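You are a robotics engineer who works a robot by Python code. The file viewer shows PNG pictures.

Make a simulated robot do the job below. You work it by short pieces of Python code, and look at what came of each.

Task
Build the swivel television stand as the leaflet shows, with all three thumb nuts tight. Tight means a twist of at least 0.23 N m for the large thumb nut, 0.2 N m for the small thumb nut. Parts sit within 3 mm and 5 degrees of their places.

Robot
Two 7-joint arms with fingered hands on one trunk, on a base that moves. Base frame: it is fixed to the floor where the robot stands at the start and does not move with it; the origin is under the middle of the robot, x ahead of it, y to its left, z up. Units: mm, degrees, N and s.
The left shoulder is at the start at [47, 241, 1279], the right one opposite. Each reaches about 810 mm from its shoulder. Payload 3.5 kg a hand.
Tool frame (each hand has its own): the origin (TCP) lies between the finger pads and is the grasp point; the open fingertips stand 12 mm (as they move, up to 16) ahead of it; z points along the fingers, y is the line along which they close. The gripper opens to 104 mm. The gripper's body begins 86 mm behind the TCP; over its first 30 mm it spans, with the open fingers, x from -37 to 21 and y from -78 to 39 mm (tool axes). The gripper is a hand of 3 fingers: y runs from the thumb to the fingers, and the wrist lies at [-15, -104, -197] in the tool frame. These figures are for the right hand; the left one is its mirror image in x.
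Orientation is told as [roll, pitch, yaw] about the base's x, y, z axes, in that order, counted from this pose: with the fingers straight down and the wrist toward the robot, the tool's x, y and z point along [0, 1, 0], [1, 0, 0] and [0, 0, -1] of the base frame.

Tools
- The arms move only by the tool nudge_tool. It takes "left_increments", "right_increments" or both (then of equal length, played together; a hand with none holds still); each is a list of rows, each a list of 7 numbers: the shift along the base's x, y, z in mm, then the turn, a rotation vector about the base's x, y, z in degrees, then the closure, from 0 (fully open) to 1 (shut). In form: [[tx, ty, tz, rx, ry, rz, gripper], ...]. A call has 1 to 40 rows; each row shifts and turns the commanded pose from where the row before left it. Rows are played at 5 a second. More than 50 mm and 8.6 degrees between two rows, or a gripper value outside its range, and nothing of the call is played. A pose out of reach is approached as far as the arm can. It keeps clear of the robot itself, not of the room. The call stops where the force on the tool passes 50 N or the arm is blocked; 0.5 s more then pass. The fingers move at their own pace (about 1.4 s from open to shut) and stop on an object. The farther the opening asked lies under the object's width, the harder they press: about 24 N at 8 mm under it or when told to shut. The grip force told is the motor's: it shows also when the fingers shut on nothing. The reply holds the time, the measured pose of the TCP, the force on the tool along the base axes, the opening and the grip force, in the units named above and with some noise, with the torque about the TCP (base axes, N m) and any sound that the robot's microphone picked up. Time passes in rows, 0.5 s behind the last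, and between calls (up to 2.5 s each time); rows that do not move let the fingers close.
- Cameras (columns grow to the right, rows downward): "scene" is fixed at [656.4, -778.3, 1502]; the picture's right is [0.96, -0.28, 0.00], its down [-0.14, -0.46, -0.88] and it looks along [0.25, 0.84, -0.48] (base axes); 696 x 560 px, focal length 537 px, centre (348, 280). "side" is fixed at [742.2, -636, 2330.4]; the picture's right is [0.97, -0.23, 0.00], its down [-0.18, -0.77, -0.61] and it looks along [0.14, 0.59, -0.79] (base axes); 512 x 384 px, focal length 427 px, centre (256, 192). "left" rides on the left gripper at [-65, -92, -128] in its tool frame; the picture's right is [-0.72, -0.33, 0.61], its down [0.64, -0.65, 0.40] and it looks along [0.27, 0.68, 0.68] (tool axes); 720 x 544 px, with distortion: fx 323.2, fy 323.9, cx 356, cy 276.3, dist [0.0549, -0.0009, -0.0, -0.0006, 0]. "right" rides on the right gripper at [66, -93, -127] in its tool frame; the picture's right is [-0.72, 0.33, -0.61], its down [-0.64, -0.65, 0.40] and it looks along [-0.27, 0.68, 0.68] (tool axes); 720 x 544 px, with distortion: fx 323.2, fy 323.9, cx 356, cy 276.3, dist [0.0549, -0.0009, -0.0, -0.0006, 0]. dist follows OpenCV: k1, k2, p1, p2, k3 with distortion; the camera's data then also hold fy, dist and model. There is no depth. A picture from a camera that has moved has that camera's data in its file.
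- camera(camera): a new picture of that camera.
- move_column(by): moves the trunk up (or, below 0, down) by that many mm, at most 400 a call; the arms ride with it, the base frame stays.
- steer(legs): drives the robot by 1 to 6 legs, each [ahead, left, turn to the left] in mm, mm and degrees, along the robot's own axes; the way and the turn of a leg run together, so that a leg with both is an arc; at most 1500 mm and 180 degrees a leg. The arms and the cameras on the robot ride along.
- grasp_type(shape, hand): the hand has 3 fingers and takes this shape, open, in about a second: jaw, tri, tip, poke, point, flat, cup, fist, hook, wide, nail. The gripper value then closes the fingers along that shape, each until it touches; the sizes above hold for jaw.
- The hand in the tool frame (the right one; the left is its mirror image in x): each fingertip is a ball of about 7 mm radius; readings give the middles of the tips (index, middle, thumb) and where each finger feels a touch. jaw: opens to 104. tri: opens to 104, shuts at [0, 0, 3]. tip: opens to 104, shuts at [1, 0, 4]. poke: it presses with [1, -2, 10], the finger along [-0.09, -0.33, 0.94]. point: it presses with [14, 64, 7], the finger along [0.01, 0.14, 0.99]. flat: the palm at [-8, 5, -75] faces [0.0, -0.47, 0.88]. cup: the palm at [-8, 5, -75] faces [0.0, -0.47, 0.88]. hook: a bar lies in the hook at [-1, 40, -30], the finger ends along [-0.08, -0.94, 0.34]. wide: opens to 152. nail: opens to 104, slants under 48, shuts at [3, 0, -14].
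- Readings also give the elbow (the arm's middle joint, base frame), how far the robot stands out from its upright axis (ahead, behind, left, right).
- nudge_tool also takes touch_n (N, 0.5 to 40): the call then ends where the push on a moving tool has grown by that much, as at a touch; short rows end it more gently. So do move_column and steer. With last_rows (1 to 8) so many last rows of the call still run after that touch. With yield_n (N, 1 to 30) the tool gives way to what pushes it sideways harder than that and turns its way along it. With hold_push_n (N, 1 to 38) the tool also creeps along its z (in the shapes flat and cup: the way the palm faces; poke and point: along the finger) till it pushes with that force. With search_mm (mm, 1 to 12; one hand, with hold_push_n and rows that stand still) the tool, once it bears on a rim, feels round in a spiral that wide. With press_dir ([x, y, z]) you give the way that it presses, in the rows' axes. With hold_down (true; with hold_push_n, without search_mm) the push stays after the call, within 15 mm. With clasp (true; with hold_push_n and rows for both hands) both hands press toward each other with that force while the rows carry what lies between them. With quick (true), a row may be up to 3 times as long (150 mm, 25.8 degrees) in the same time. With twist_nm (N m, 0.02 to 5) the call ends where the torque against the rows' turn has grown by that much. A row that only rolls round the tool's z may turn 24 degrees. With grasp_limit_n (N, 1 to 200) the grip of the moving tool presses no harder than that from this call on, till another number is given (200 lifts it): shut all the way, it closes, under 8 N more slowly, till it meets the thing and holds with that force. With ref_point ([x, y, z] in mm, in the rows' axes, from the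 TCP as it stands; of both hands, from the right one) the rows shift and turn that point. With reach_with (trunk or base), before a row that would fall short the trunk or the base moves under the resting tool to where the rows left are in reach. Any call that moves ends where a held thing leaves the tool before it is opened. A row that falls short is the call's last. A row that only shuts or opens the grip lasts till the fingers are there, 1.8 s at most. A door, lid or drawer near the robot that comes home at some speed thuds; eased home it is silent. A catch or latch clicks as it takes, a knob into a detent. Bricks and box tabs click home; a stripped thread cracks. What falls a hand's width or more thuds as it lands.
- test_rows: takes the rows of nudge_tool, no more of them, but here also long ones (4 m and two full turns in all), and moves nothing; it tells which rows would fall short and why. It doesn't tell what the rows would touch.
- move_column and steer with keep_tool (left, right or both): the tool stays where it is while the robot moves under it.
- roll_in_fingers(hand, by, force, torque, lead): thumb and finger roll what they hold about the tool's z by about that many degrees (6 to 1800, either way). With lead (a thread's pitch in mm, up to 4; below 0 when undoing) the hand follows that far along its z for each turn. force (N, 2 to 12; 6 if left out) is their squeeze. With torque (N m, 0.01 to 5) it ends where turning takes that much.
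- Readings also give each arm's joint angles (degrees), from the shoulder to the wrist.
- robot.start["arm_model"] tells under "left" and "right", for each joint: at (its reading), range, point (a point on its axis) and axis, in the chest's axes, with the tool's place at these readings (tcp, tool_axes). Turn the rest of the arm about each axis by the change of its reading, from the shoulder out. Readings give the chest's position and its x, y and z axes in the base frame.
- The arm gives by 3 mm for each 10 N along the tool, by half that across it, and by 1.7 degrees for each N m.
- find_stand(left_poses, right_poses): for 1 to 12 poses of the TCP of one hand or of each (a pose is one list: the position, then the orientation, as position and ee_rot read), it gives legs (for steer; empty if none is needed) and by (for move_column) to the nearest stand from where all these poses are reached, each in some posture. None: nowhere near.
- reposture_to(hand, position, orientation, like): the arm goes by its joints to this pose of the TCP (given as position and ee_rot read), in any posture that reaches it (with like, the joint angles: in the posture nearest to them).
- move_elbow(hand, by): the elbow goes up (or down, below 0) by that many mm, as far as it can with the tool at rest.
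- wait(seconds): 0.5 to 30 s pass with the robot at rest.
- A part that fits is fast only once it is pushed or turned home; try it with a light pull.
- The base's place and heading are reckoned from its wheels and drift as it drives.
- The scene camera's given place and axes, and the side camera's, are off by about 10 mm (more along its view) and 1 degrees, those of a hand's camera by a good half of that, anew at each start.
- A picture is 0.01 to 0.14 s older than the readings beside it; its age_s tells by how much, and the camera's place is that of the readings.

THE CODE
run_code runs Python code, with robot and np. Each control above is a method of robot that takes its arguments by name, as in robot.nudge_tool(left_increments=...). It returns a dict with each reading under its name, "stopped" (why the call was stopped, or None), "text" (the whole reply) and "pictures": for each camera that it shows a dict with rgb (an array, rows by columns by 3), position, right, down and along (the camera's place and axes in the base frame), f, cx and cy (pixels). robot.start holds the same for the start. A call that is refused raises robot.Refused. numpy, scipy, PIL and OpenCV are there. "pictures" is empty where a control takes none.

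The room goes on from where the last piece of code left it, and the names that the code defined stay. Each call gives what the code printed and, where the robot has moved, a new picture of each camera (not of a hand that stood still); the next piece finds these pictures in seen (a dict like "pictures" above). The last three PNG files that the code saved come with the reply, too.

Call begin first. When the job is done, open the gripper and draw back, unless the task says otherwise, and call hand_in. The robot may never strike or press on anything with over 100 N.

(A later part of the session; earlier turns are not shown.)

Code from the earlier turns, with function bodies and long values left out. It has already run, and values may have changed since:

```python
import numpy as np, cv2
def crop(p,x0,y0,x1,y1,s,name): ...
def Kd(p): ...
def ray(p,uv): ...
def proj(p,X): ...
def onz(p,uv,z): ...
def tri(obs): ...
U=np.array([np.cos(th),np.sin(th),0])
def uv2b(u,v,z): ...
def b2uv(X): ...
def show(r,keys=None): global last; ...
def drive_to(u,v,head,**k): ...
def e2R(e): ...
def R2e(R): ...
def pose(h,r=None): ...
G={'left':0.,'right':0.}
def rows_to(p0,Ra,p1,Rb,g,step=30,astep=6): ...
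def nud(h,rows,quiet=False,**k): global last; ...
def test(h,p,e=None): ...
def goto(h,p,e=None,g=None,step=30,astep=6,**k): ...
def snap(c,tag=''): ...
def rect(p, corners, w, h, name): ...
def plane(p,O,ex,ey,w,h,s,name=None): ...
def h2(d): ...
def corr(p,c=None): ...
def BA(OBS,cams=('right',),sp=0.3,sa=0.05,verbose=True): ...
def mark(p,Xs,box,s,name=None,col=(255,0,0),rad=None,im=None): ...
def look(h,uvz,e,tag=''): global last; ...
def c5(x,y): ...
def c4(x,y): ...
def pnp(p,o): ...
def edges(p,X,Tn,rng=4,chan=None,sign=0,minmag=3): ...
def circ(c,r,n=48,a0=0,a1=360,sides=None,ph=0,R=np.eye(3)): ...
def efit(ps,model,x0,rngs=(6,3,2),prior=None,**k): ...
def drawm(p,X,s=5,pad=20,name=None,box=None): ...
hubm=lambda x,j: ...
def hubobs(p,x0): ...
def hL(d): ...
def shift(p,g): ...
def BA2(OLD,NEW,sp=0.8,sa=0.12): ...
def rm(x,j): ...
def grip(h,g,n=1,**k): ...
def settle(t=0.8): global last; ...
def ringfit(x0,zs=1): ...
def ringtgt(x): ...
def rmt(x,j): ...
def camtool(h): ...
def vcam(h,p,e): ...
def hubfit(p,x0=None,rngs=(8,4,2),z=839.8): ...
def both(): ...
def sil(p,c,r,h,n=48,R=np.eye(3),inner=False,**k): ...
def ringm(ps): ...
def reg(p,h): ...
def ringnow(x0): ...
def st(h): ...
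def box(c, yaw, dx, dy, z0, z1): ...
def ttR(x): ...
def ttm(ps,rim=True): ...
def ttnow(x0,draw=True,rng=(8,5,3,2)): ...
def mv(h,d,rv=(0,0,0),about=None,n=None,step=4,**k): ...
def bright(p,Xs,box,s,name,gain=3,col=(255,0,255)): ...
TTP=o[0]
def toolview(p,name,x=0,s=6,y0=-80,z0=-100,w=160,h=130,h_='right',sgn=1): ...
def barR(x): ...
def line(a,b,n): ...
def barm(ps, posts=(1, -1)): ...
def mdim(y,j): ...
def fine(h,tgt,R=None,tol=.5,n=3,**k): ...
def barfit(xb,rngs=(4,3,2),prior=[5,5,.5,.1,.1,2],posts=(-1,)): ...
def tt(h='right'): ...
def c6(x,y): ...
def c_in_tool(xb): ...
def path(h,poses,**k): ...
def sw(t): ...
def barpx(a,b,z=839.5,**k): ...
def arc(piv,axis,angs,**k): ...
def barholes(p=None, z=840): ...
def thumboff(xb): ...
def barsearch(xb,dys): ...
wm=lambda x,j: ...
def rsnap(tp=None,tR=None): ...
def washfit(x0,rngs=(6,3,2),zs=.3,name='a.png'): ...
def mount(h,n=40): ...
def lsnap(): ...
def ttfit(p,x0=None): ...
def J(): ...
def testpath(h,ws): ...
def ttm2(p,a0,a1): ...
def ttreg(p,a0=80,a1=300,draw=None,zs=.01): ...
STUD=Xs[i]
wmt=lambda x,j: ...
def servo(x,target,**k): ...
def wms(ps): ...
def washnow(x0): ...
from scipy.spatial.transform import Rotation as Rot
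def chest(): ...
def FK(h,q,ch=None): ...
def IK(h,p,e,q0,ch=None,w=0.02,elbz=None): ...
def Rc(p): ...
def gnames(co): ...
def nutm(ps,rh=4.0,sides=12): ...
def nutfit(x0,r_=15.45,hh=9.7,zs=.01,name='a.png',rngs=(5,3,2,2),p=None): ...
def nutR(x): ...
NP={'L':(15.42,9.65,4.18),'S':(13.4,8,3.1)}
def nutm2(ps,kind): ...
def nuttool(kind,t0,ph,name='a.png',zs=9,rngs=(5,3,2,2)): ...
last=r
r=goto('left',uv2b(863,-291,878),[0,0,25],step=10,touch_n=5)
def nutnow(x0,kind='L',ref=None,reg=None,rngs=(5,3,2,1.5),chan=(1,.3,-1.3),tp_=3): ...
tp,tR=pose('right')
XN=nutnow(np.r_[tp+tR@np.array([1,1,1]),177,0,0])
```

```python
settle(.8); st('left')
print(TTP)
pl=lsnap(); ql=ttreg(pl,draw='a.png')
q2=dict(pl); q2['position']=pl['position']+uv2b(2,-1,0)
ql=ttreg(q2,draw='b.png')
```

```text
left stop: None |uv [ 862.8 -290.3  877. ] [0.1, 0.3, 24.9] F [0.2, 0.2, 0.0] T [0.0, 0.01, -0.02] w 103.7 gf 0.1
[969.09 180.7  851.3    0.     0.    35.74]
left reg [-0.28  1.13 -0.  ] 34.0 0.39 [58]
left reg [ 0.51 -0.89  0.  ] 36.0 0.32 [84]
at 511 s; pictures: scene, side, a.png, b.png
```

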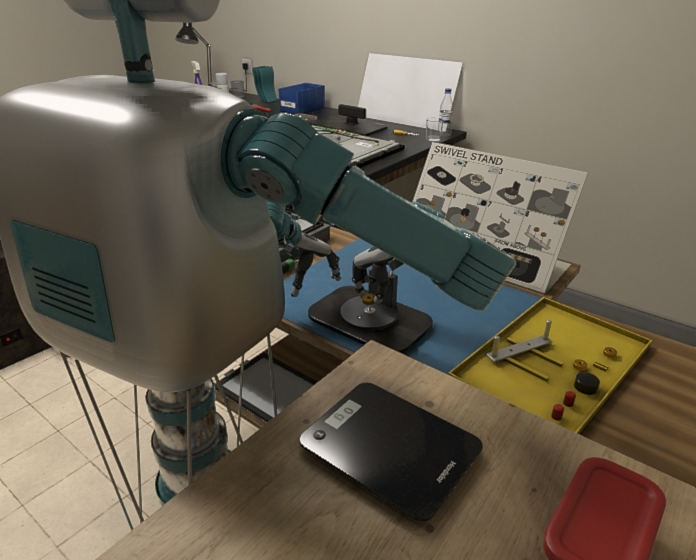

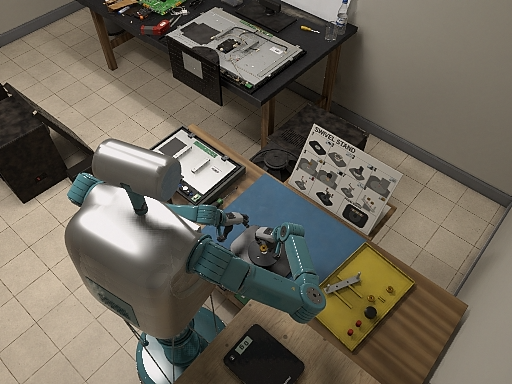

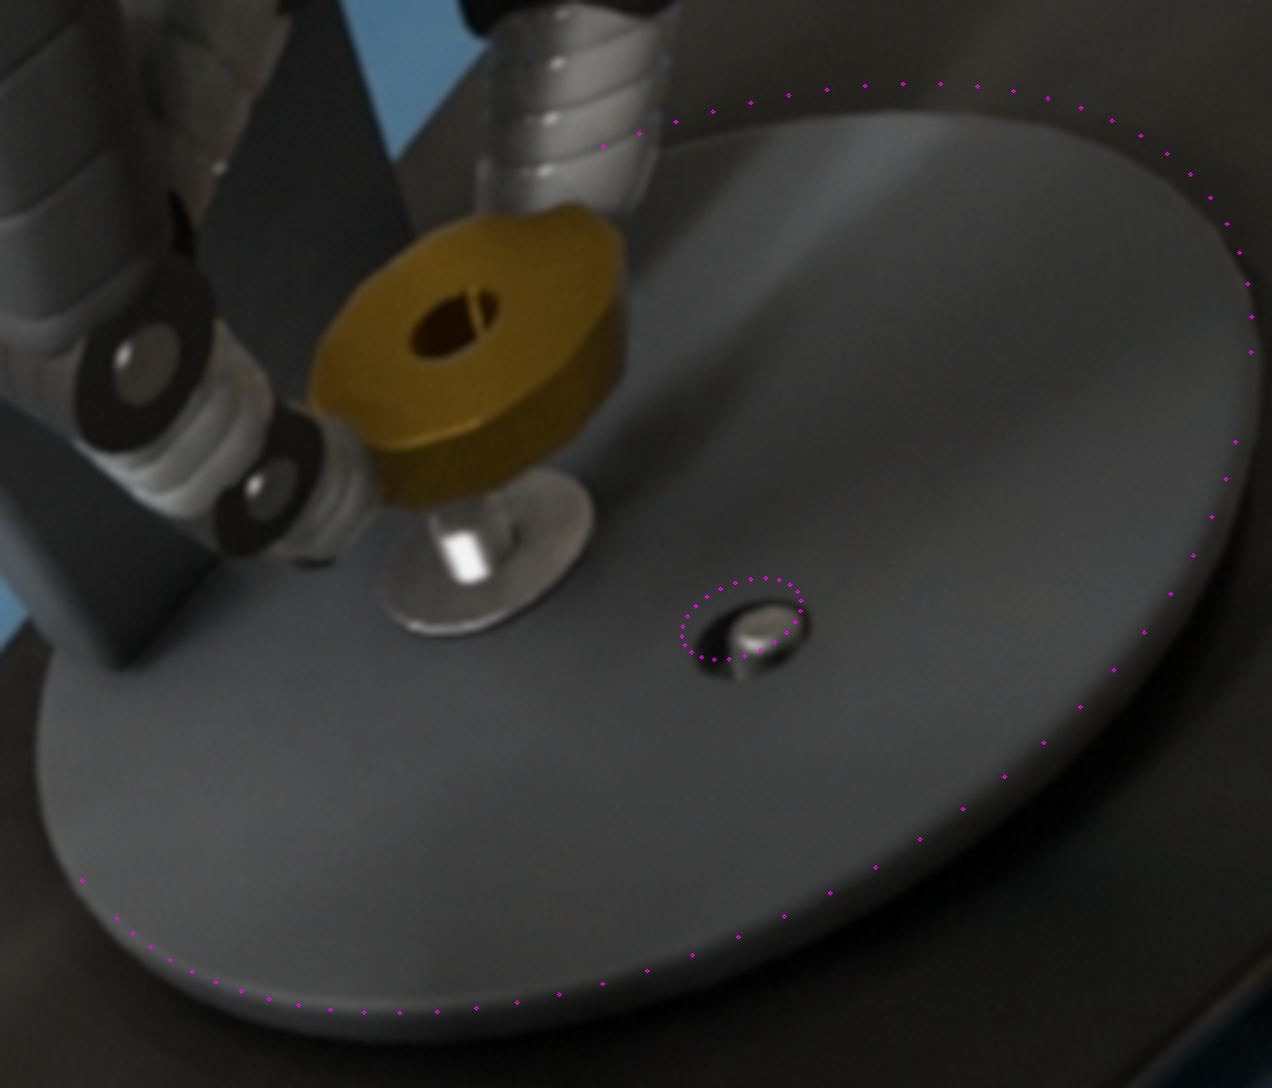

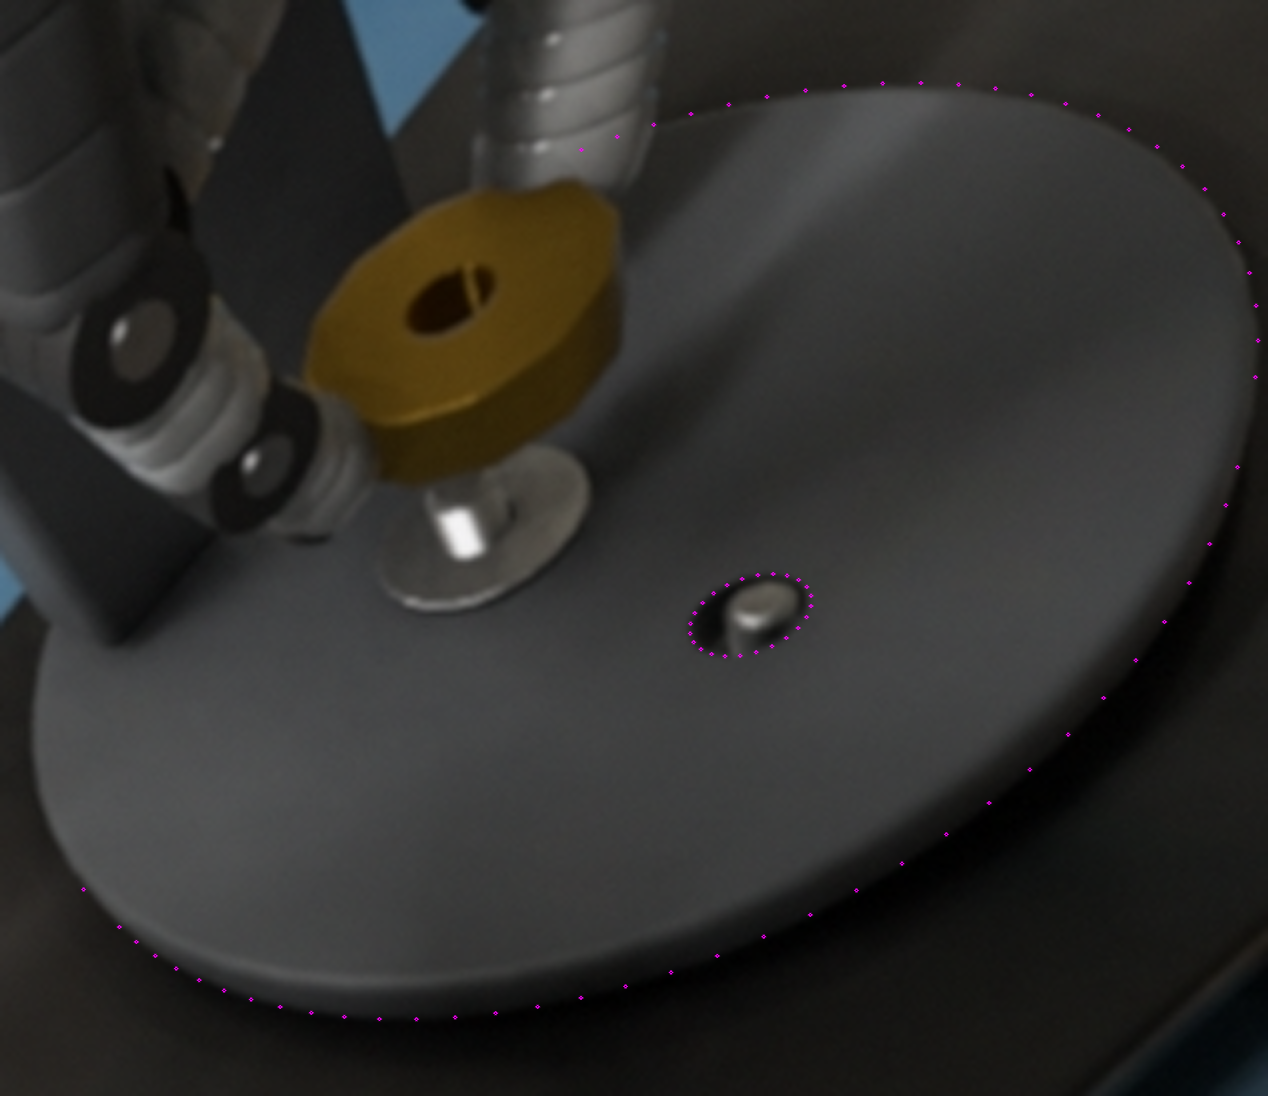

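```python
OFF={'left':uv2b(2.5,-1.9,0),'right':uv2b(-.4,2,0)}
def ttreg2(p,**k):
    q=dict(p); q['position']=p['position']+OFF[p['cam']]; q=ttreg(q,**k); OFF[p['cam']]=q['position']-p['position']; return q
XN=nutnow(np.r_[XN[:3],177,0,0],reg=ttreg2,rngs=(8,5,3,2,1.5))
print(tR.T@(XN[:3]-tp))
```

```text
right reg [ 0.03 -0.09 -0.  ] 34.6 0.25 [83]
left reg [ 0.02 -0.34  0.  ] 36.5 0.53 [84]
nut bottom - stud top [-5.87 -0.7  17.44] axis lean uv(deg) [ 0.11 -0.35] ph 210.2 0.38 [58, 58]
[ 3.55  0.78 -3.85]
at 511 s; pictures: a.png, b.png
```

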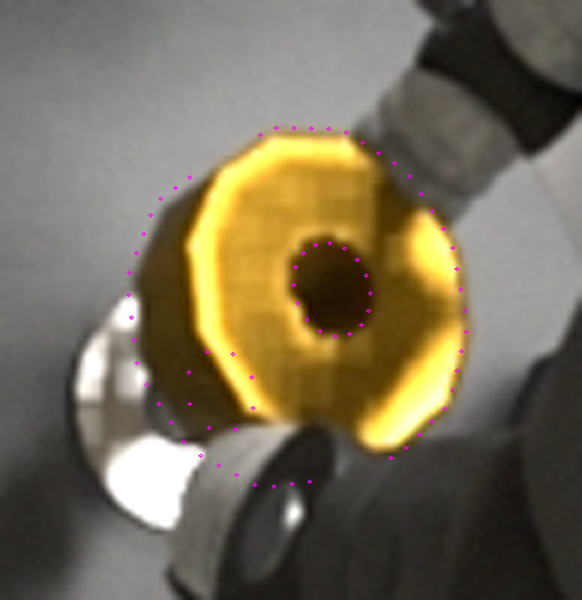

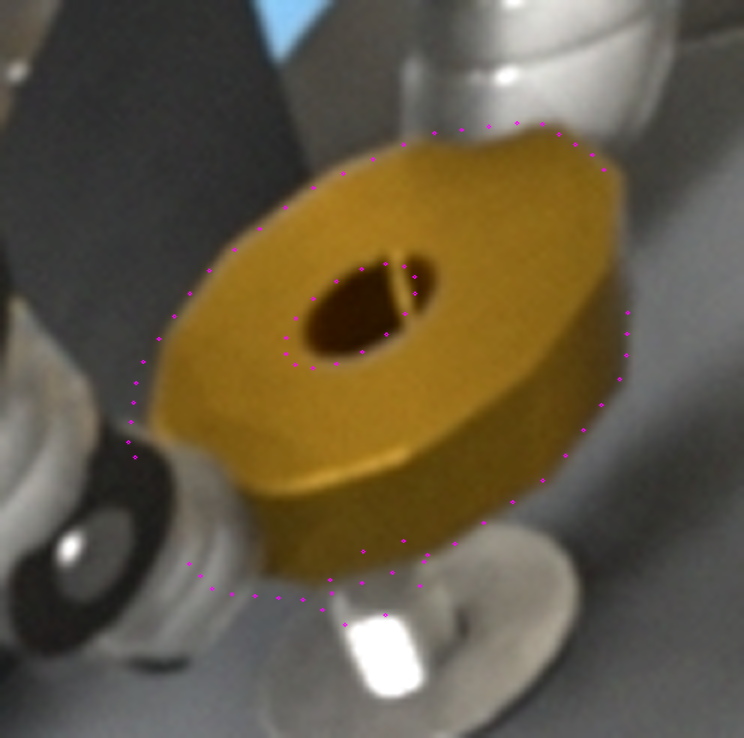

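```python
NP['L']=(15.05,9.4,4.08)
def perp(p,ref):
    d=ref-p['position']; n=np.array([-d[1],d[0],0]); return n/np.linalg.norm(n)
def nutview(p,x0,kind,rngs=(6,4,2,1.5),chan=(1,.3,-1.3),name=None,extra=None):
    m=nutm2([p],kind)
    x,e,n=efit([p],m,np.array(x0),rngs=rngs,chan=chan,minmag=1.5,prior=[9,9,9,30,9,9])
    ax=Rot.from_euler('xy',x[4:6],degrees=True).as_matrix()[:,2]
    if name:
        q2=dict(p); q2['rgb']=np.clip(q2['rgb']*1.8,0,255).astype(np.uint8)
        drawm(q2,m(x,0)[0] if extra is None else np.r_[m(x,0)[0],extra],s=6,name=name)
    return x,ax,e,n
WZ=853.2
def washview(p,a0=0,a1=360):
    m=lambda x,j: sil(p,x[:3],12.1,1.5,48,a0=a0,a1=a1)
    x,e,n=efit([p],m,np.r_[STUD[:2],WZ],rngs=(3,2,1.5),chan=(.33,.33,.33),minmag=2,prior=[9,9,.01])
    return x,e,n,m(x,0)[0]
ps_=[ttreg2(rsnap()),ttreg2(lsnap())]
XV=[XN.copy(),XN.copy()]
for j,p_ in enumerate(ps_):
    w,e,n,W=washview(p_,*((150,260) if j==0 else (100,300)))
    XV[j],ax,e2,n2=nutview(p_,XV[j],'L',name='ab'[j]+'.png',extra=W)
    nn=perp(p_,STUD)
    print(p_['cam'],'n',b2uv(nn),'washer off',b2uv(w-STUD),(w-STUD)@nn,e,n,'| nut',b2uv(XV[j][:3]-STUD),(XV[j][:3]-STUD)@nn,'lean',np.degrees(b2uv(ax))[:2],XV[j][3],e2,n2)
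```

```text
right reg [-0.04 -0.02 -0.  ] 34.6 0.27 [83]
left reg [-0.03  0.37  0.  ] 35.9 0.33 [84]
right n [-0.81  0.59  0.  ] washer off [ 0.88  1.05 -8.15] -0.08849095516915048 0.12 [38] | nut [-4.64  1.37 24.  ] 4.558578042544925 lean [-4.9   0.04] 205.50087129419572 0.16 [57]
left n [0.58 0.82 0.  ] washer off [ 0.67 -0.84 -8.15] -0.296876352577701 0.2 [48] | nut [-3.74 -3.58 23.94] -5.0856520952677595 lean [-5.02 -1.1 ] 207.4372371517072 0.14 [59]
at 511 s; pictures: a.png, b.png
```

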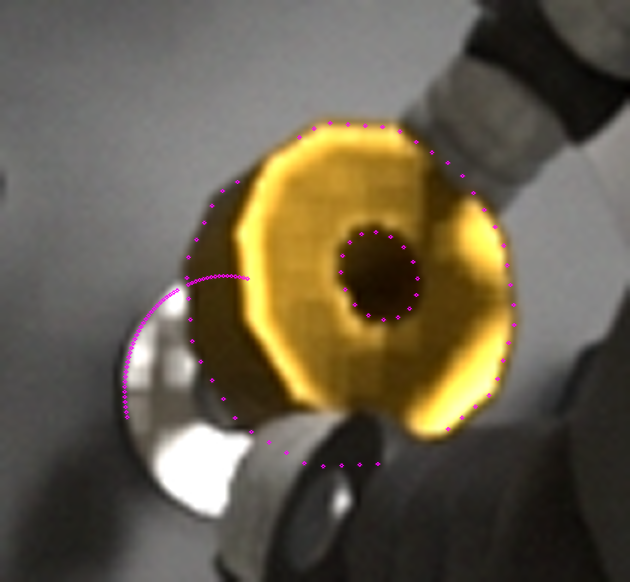

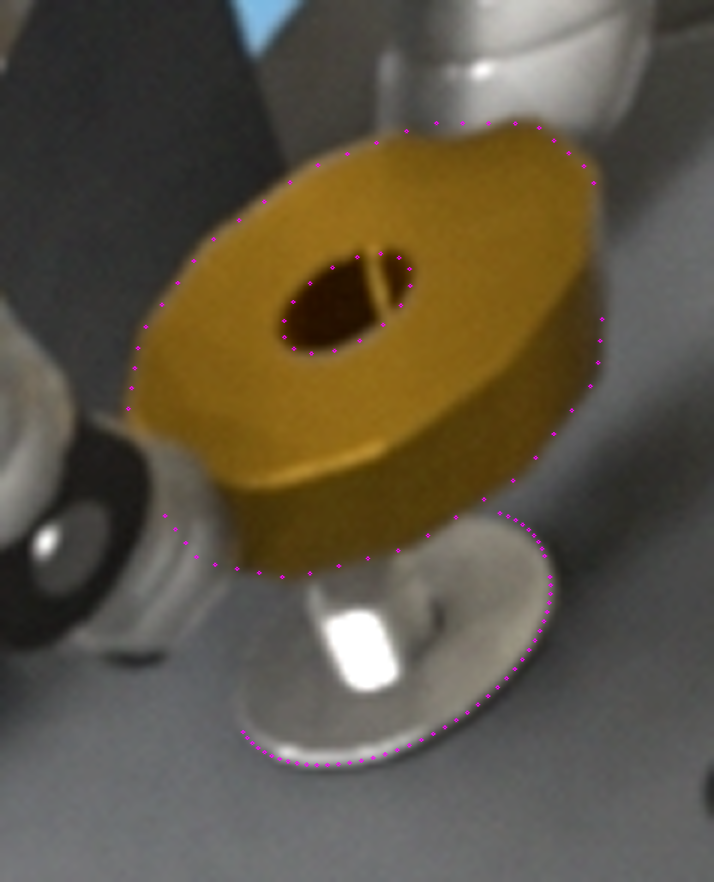

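```python
WOFF=[-0.09,-0.3]
def nutal(XV,kind='L',ref=None,woff=None,reg=None,rngs=(6,4,2,1.5),quiet=False):
    ref=STUD if ref is None else ref; woff=WOFF if woff is None else woff; reg=reg or ttreg2
    ps=[reg(rsnap()),reg(lsnap())]; N=[];b=[];axs=[];out=[]
    for j,p in enumerate(ps):
        x,ax,e,n=nutview(p,XV[j],kind,rngs=rngs,name='ab'[j]+'.png',extra=circ(ref,NP[kind][2]-.1,8)[0]); nn=perp(p,ref)
        N.append(nn[:2]); b.append((x[:3]-ref)@nn-woff[j]); axs.append(ax); out.append(x)
        print(' ',p['cam'],b2uv(x[:3]-ref),'lean',np.degrees(b2uv(ax))[:2],'ph',round(x[3]%30,1),e,n)
    d=np.r_[np.linalg.solve(np.array(N),np.array(b)),0]; ax=np.mean(axs,0)
    zs=[]
    for p,x in zip(ps,out):
        v=x[:3]-p['position']; t=((ref+d-p['position'])[:2]@v[:2])/(v[:2]@v[:2]); zs.append(p['position'][2]+t*v[2]-ref[2])
    d[2]=np.mean(zs); bot=d-ax*NP[kind][1]
    print('TOP',b2uv(d),'z each',np.round(zs,1),'BOTTOM',b2uv(bot),'lean',np.degrees(b2uv(ax))[:2])
    return out,bot,ax
def shiftXV(XV,d): return [np.r_[x[:3]+d,x[3:]] for x in XV]
t0=pose('right')[0]
r=mv('right',uv2b(5.7,1.1,-11),n=5,touch_n=2.5); settle(.6); st('right')
XV,bot,ax=nutal(shiftXV(XV,pose('right')[0]-t0))
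```

```text
right stop: None |uv [ 890.8 -422.8  873. ] [-0.1, -0.3, 127.1] F [-0.6, -0.9, -0.1] T [0.0, 0.02, -0.02] w 22.3 gf 6.1
right stop: None |uv [ 890.8 -422.8  873.1] [-0.1, -0.3, 127.1] F [0.6, -0.1, 0.2] T [0.0, -0.03, 0.0] w 22.3 gf 6.3
right reg [ 1.83 -0.17 -0.  ] 34.6 0.24 [84]
left reg [ 0.05 -0.32  0.  ] 36.4 0.54 [83]
  right [ 0.66  3.75 12.09] lean [-5.37 -0.17] ph 26.8 0.13 [57]
  left [ 1.31 -1.66 12.6 ] lean [-4.78 -0.91] ph 28.4 0.14 [60]
TOP [-1.54  0.72 16.19] z each [16.8 15.6] BOTTOM [-0.71  0.81  6.83] lean [-5.07 -0.54]
at 513 s; pictures: scene, right, side, a.png, b.png
```

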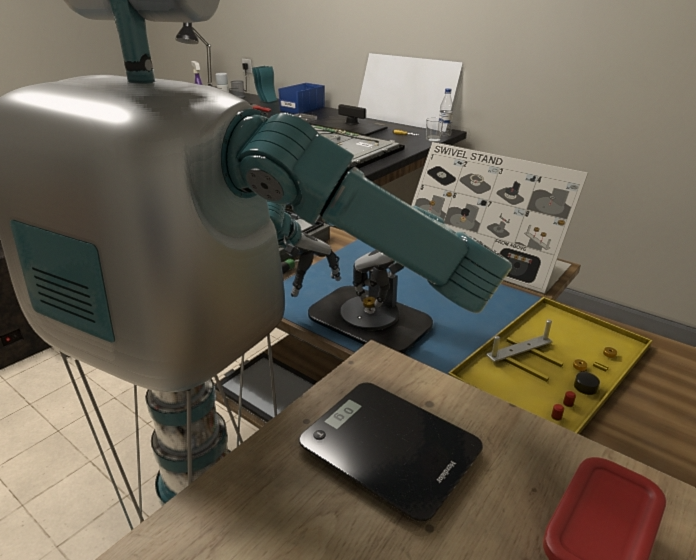

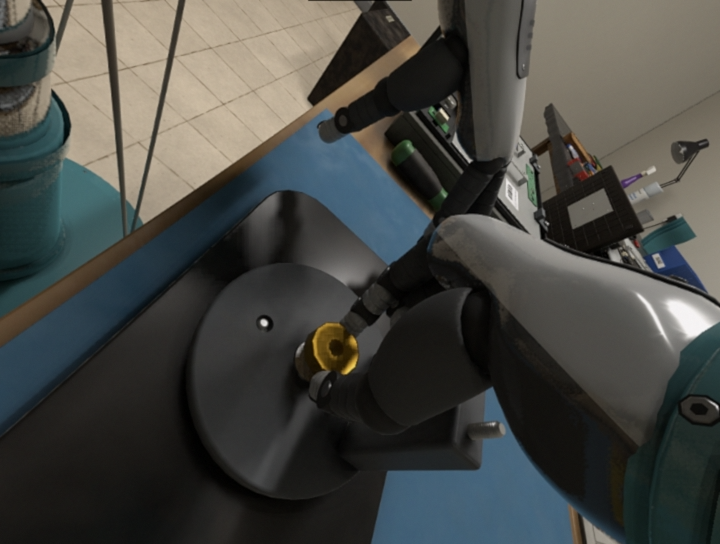

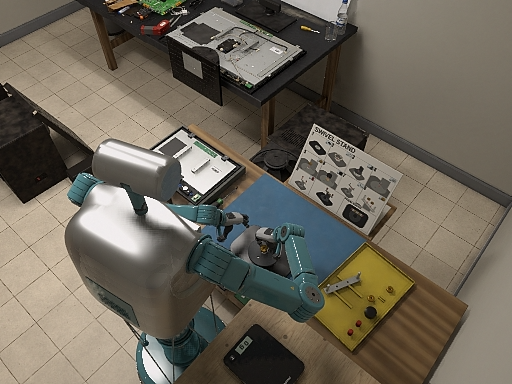

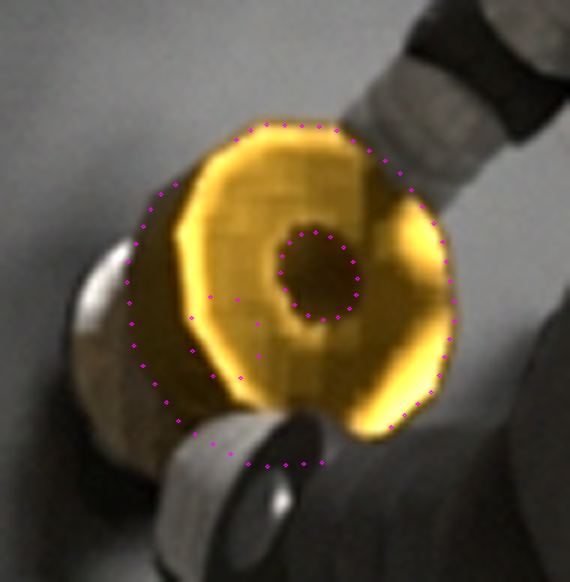

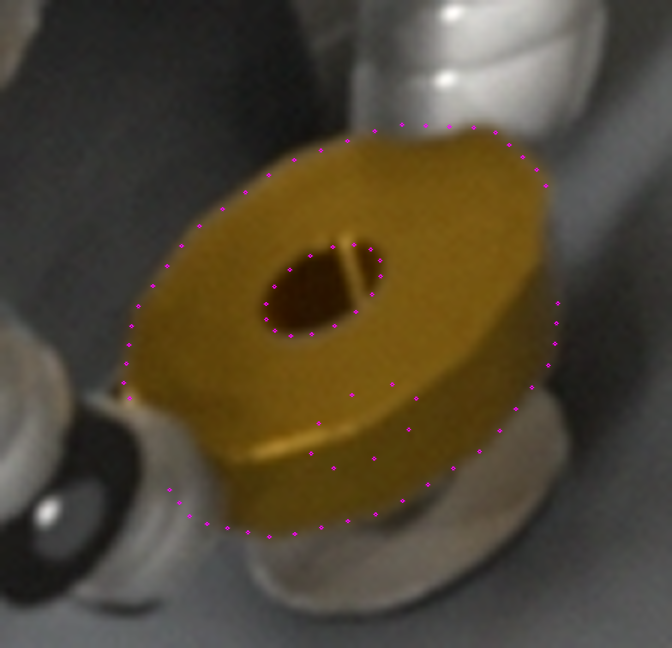

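```python
t0=pose('right')[0]
r=mv('right',uv2b(0.6,-0.6,-3),n=3,touch_n=2); settle(.5)
XV,bot,ax=nutal(shiftXV(XV,pose('right')[0]-t0)); st('right'); tt()
```

```text
right stop: None |uv [ 894.2 -423.9  870.8] [-0.1, -0.3, 127.1] F [0.1, 0.4, -0.8] T [-0.03, 0.03, 0.01] w 22.3 gf 5.5
right reg [-2.36 -0.21 -0.  ] 34.5 0.29 [84]
left reg [ 0.11 -0.07  0.  ] 36.5 0.5 [84]
  right [1.25 2.42 9.86] lean [-3.31 -0.7 ] ph 24.3 0.16 [57]
  left [ 4.11 -4.28  7.78] lean [-4.57 -1.61] ph 27.6 0.2 [60]
TOP [-0.78 -0.45 13.58] z each [14.2 12.9] BOTTOM [-0.13 -0.26  4.21] lean [-3.94 -1.16]
right stop: None |uv [ 894.2 -423.8  870.7] [-0.1, -0.3, 127.1] F [-0.1, -0.3, -0.8] T [-0.02, 0.0, 0.01] w 22.3 gf 6.5
tips [[-0.8, 17.6, 3.8], [-7.7, -2.0, -59.2], [-0.5, -19.9, 3.1]] touch [[-0.6, 12.9, 3.7], None, [-0.6, -14.8, 2.9]] meanF [-0.08, -0.32, -0.46]
at 514 s; pictures: scene, side, a.png, b.png
```

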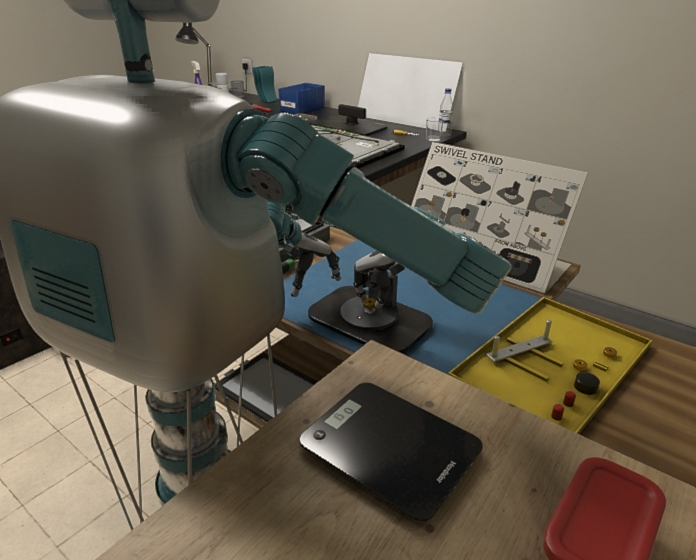

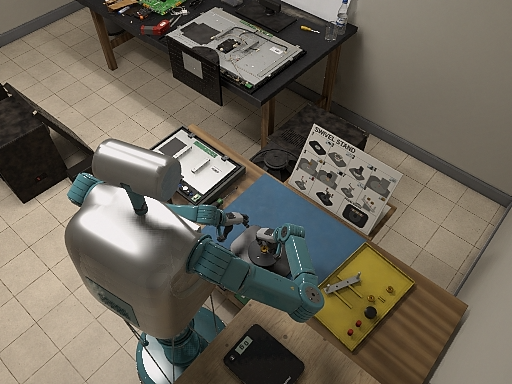

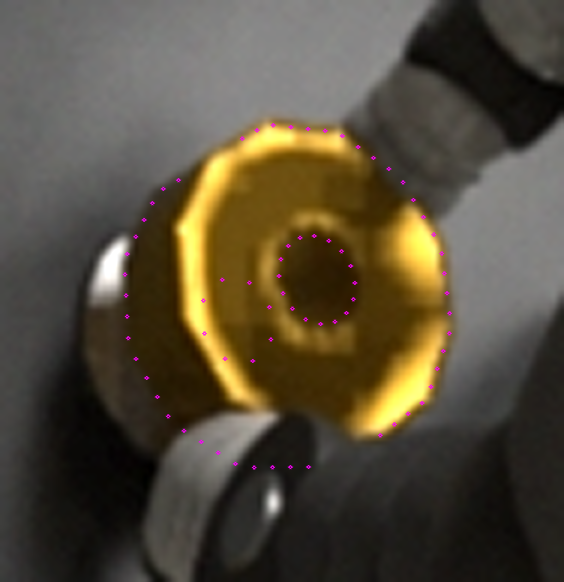

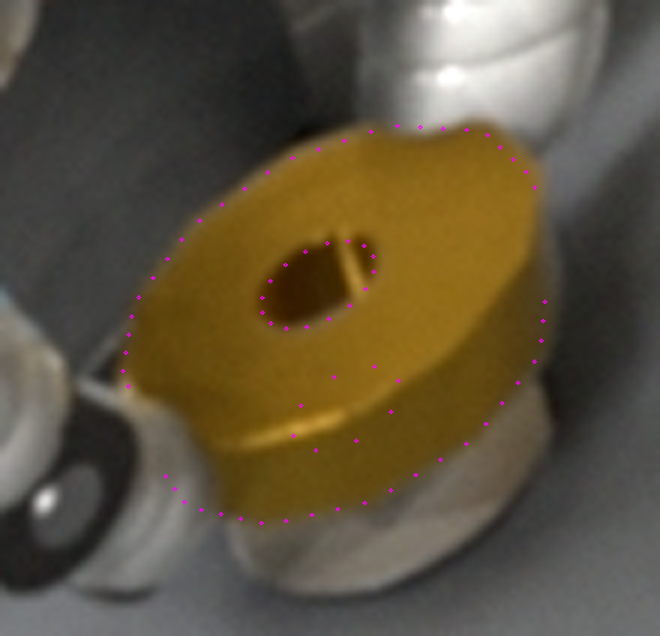

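```python
t0=pose('right')[0]
r=mv('right',uv2b(0.15,0.2,-8),n=10,touch_n=2); print(r['text'][-300:]); settle(.5)
XV,bot,ax=nutal(shiftXV(XV,np.r_[0,0,(pose('right')[0]-t0)[2]])); st('right'); tt()
```

```text
right stop: stopped in row 6 (right hand): the force on the tool changed by as much as was asked; the  |uv [ 894.1 -423.2  867.3] [-0.1, -0.3, 127.1] F [-1.0, 0.3, -1.3] T [-0.03, 0.02, 0.0] w 22.3 gf 6.0
 559.0]
chest position: [577.6, 88.5, 1279.6]
chest axes: [[0.6861, 0.7235, -0.076], [-0.7256, 0.6881, -0.0001], [0.0522, 0.0552, 0.9971]]
stopped in row 6 (right hand): the force on the tool changed by as much as was asked; the commanded pose now lies on the row's line, as far along as the tool got
right reg [-0.25 -0.19 -0.  ] 34.3 0.36 [84]
left reg [-0.06 -0.06  0.  ] 36.6 0.49 [83]
  right [0.85 2.79 7.08] lean [-1.5   0.34] ph 24.9 0.13 [58]
  left [ 2.53 -2.56  5.56] lean [-2.51 -0.93] ph 26.4 0.18 [60]
TOP [-0.96  0.28 10.17] z each [10.9  9.4] BOTTOM [-0.63  0.33  0.77] lean [-2.01 -0.29]
right stop: None |uv [ 894.2 -423.2  867.3] [-0.1, -0.3, 127.1] F [-1.3, 0.2, -1.0] T [0.01, 0.03, -0.01] w 22.3 gf 6.0
tips [[-0.8, 17.6, 3.8], [-7.7, -2.0, -59.2], [-0.5, -19.9, 3.1]] touch [[0.4, 14.1, 4.0], None, [-1.0, -13.8, 2.9]] meanF [-1.65, 0.32, -1.16]
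at 516 s; pictures: scene, right, side, a.png, b.png
```

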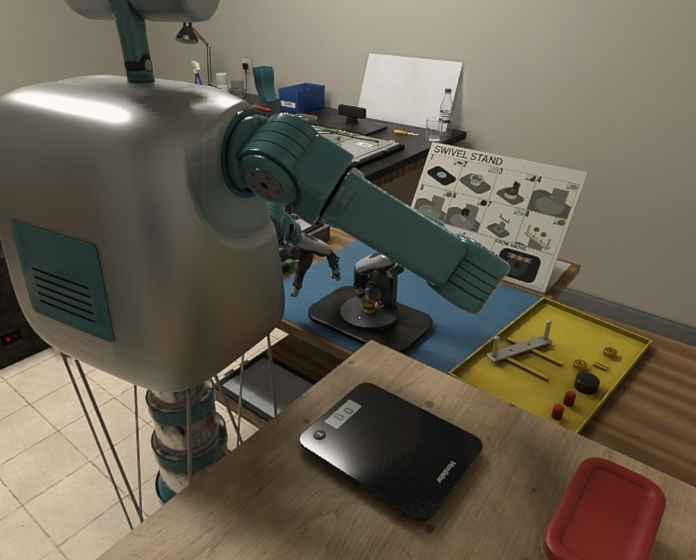

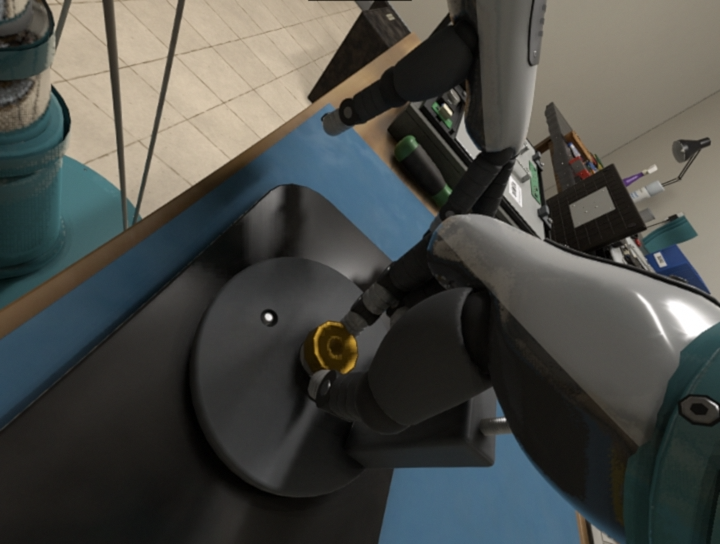

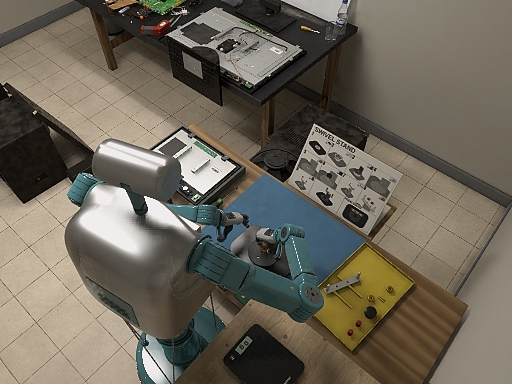

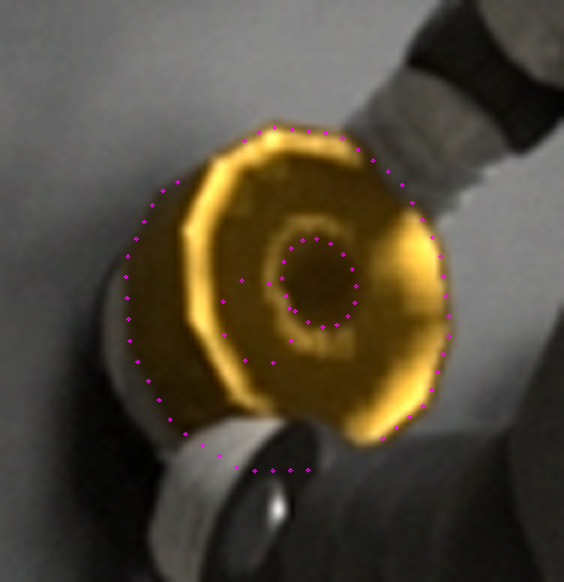

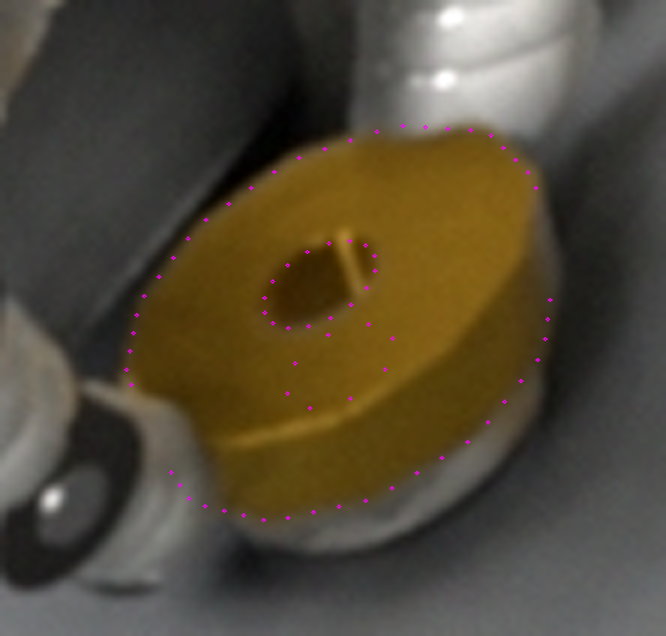

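```python
t0=pose('right')[0]
r=mv('right',np.array([-0.3,0.05,0]),n=1); settle(.5); tt()
r=mv('right',np.array([0,0,-5.]),n=8,touch_n=2.5); settle(.5)
XV,bot,ax=nutal(shiftXV(XV,np.r_[0,0,(pose('right')[0]-t0)[2]])); st('right'); tt()
```

```text
right stop: None |uv [ 894.1 -423.3  867.6] [-0.1, -0.3, 127.1] F [-1.0, 0.9, -1.0] T [-0.01, -0.03, 0.01] w 22.3 gf 5.9
tips [[-0.8, 17.6, 3.8], [-7.7, -2.0, -59.2], [-0.5, -19.9, 3.1]] touch [[0.2, 14.1, 3.9], None, [-0.5, -14.1, 3.5]] meanF [-1.0, 0.41, -2.22]
right stop: stopped in row 5 (right hand): the force on the tool changed by as much as was asked; the  |uv [ 894.1 -423.   867. ] [-0.1, -0.3, 127.1] F [-0.1, 0.0, -0.4] T [0.01, 0.05, -0.04] w 21.9 gf 6.4
right reg [ 0.03 -0.02 -0.  ] 34.3 0.37 [84]
left reg [0.03 0.02 0.  ] 36.6 0.41 [81]
  right [0.95 2.76 7.  ] lean [-1.23 -0.44] ph 24.1 0.1 [58]
  left [ 1.93 -1.98  6.46] lean [-1.06 -0.49] ph 26.3 0.13 [61]
TOP [-0.81  0.32 10.12] z each [10.7  9.5] BOTTOM [-0.62  0.4   0.72] lean [-1.15 -0.46]
right stop: None |uv [ 894.1 -423.   867. ] [-0.1, -0.3, 127.1] F [0.0, 0.5, 0.8] T [0.01, -0.04, -0.03] w 21.9 gf 6.7
tips [[-0.8, 17.6, 3.8], [-7.7, -2.0, -59.2], [-0.5, -19.9, 3.1]] touch [[-0.1, 12.7, 4.1], None, [-1.4, -14.0, 3.2]] meanF [-0.28, -0.34, 0.61]
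at 519 s; pictures: scene, side, a.png, b.png
```

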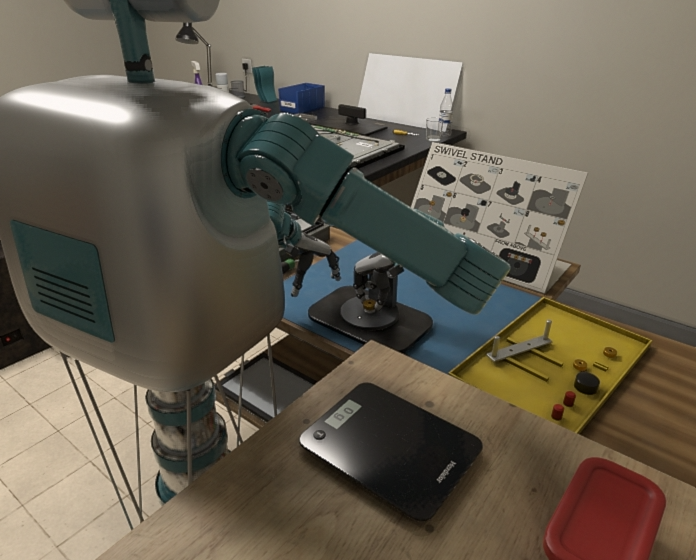

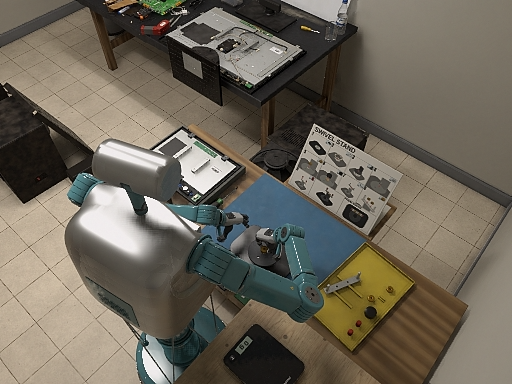

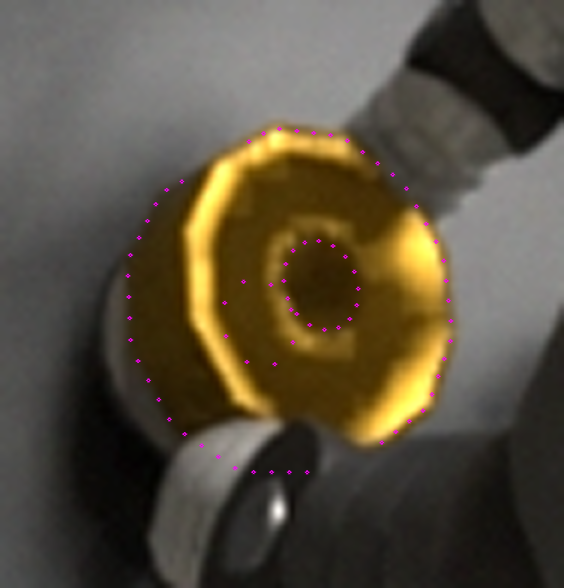

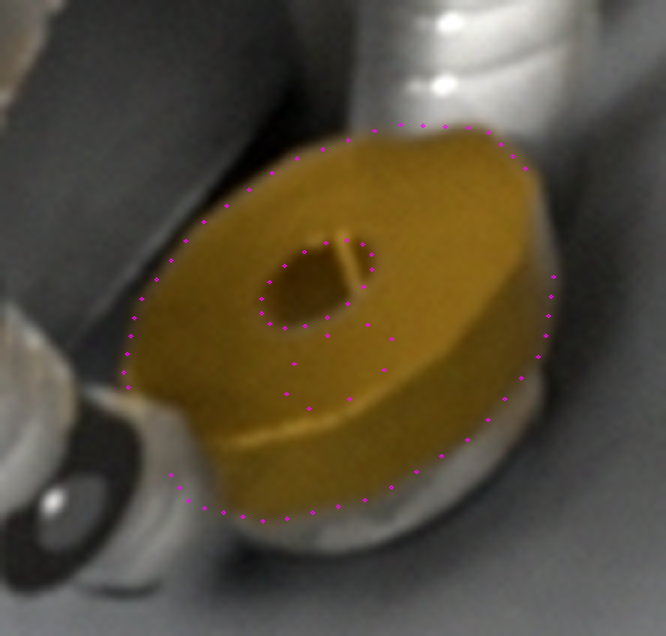

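```python
r=robot.roll_in_fingers(hand='right',by=45,force=6); last=r
print(r['stopped']); print({k:v for k,v in r.items() if k not in ('text','pictures') and not k.startswith('left') and not k.startswith('chest')})
G['right']=1-r['right_grip_width']/104
XV,bot,ax=nutal(XV); st('right'); tt()
```

```text
None
{'stopped': None, 'time_s': 523.9, 'right_position': [972.3, 183.2, 866.8], 'right_ee_rot': [-0.1, -0.3, 127.1], 'right_force': [-0.4, 1.0, 0.3], 'right_wrist_torque': [0.0, 0.01, -0.02], 'right_grip_width': 28.8, 'right_grip_force': 0.0, 'right_shape': 'tip', 'right_fingertips': [[5.0, 21.7, 3.6], [-8.4, -2.3, -51.2], [-6.3, -23.6, 2.5]], 'right_joint angles': [28.9, 57.5, -48.9, 106.7, 84.6, -54.9, -52.2], 'right_elbow': [1002.9, -163.5, 1122.9], 'trunk travel left (down, up)': [-374.0, 380.0], 'robot x, y, heading': [560.2, 71.0, 46.4], 'stands out': [439.0, 240.0, 304.0, 559.0], 'fingers rolled': 43.0, 'strokes': 2}
right reg [-0.04  0.07 -0.  ] 34.3 0.36 [83]
left reg [-0.06  0.11  0.  ] 36.5 0.55 [84]
  right [0.74 2.22 7.5 ] lean [-0.27 -0.79] ph 23.9 0.12 [64]
  left [ 1.87 -2.19  6.1 ] lean [-2.1  -1.09] ph 25.2 0.12 [62]
TOP [-0.81  0.08  9.94] z each [10.8  9.1] BOTTOM [-0.62  0.24  0.54] lean [-1.19 -0.94]
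right stop: None |uv [ 894.3 -423.3  866.8] [-0.1, -0.3, 127.1] F [-0.4, 1.0, 0.3] T [0.0, 0.01, -0.02] w 28.8 gf 0.0
tips [[5.0, 21.7, 3.6], [-8.4, -2.3, -51.2], [-6.3, -23.6, 2.5]] touch None meanF None
at 524 s; pictures: scene, right, side, a.png, b.png
```

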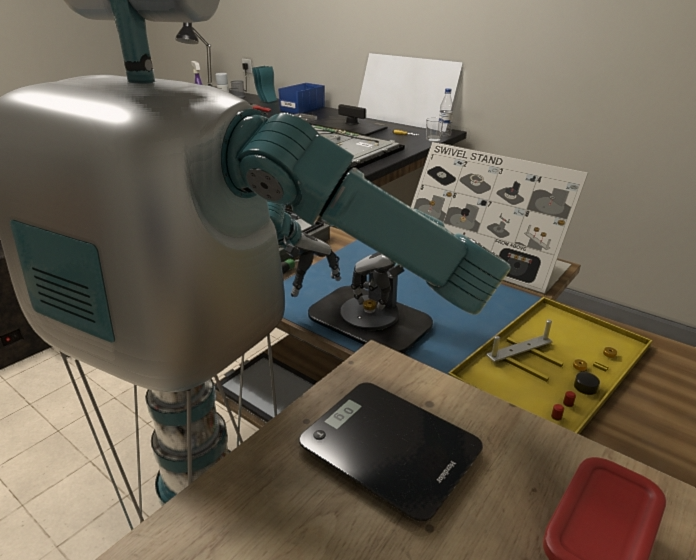

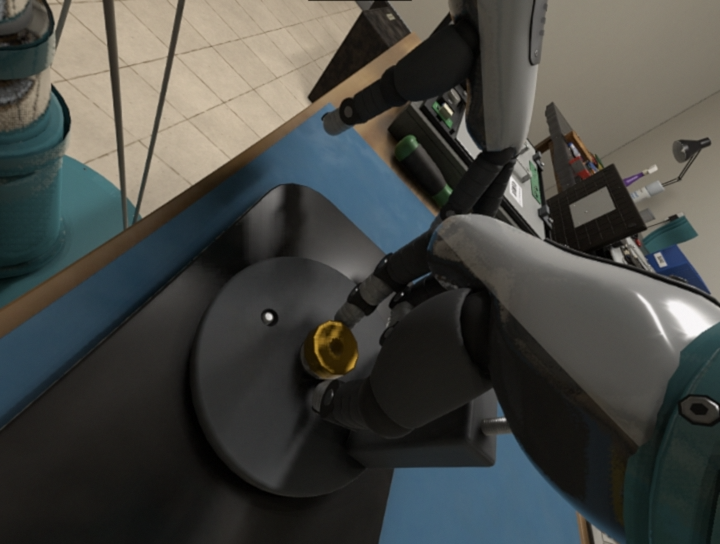

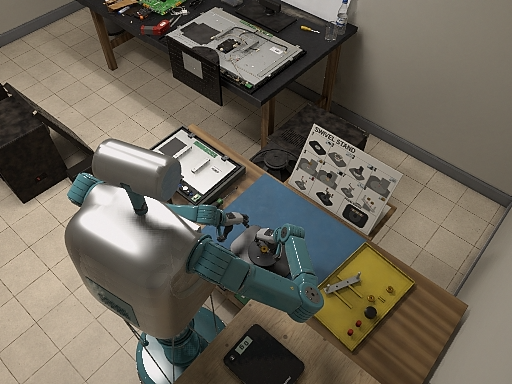

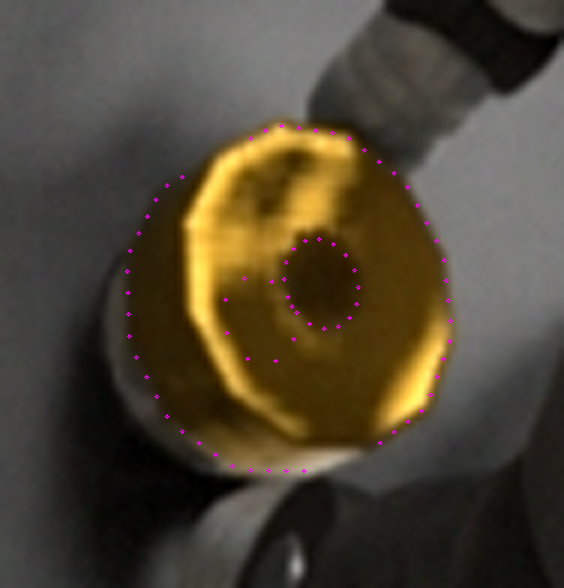

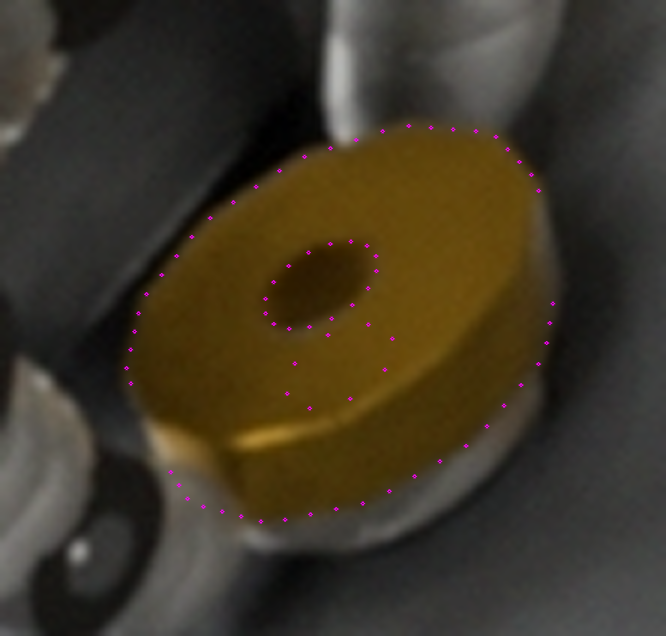

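```python
r=mv('right',-2.2*U+np.array([0,0,-0.5]),n=2); tt()
def roll(**k):
    global last
    r=robot.roll_in_fingers(hand='right',**k); last=r
    print({k_:v for k_,v in r.items() if k_ not in ('text','pictures','right_shape','stands out','robot x, y, heading','trunk travel left (down, up)','right_elbow','right_joint angles') and not k_.startswith('left') and not k_.startswith('chest')})
    G['right']=min(1,1-r['right_grip_width']/104); return r
r=roll(by=360,force=6,lead=1.25,torque=0.1)
XV,bot,ax=nutal(XV); st('right')
```

```text
right stop: None |uv [ 892.6 -422.3  866.9] [-0.1, -0.3, 127.1] F [-0.3, 0.1, -0.5] T [0.0, -0.01, 0.0] w 28.3 gf 0.0
tips [[0.8, 22.3, 3.5], [-7.7, -4.1, -47.0], [0.4, -22.7, 2.9]] touch None meanF None
{'stopped': None, 'time_s': 549.0, 'right_position': [969.5, 181.5, 865.6], 'right_ee_rot': [-0.1, -0.3, 127.1], 'right_force': [-0.5, 0.3, 0.3], 'right_mean force': [0.99, -0.03, 0.15], 'right_wrist_torque': [-0.01, 0.04, 0.02], 'right_grip_width': 25.8, 'right_grip_force': 0.1, 'right_fingertips': [[6.2, 22.7, 3.8], [-8.5, -3.8, -50.6], [-7.1, -21.8, 4.1]], 'fingers rolled': 363.0, 'strokes': 11}
right reg [ 1.39 -0.13 -0.  ] 34.2 0.37 [84]
left reg [-0.02  0.36  0.  ] 35.9 0.31 [82]
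  right [0.99 2.63 5.34] lean [-0.04 -0.77] ph 19.6 0.09 [62]
  left [ 1.78 -1.61  4.54] lean [-1.92 -1.21] ph 21.1 0.1 [64]
TOP [-0.63  0.46  7.99] z each [8.7 7.3] BOTTOM [-0.47  0.62 -1.41] lean [-0.98 -0.99]
right stop: None |uv [ 891.  -423.   865.6] [-0.1, -0.3, 127.1] F [-0.5, 0.3, 0.3] T [-0.01, 0.04, 0.02] w 25.8 gf 0.1
at 549 s; pictures: scene, side, a.png, b.png
```

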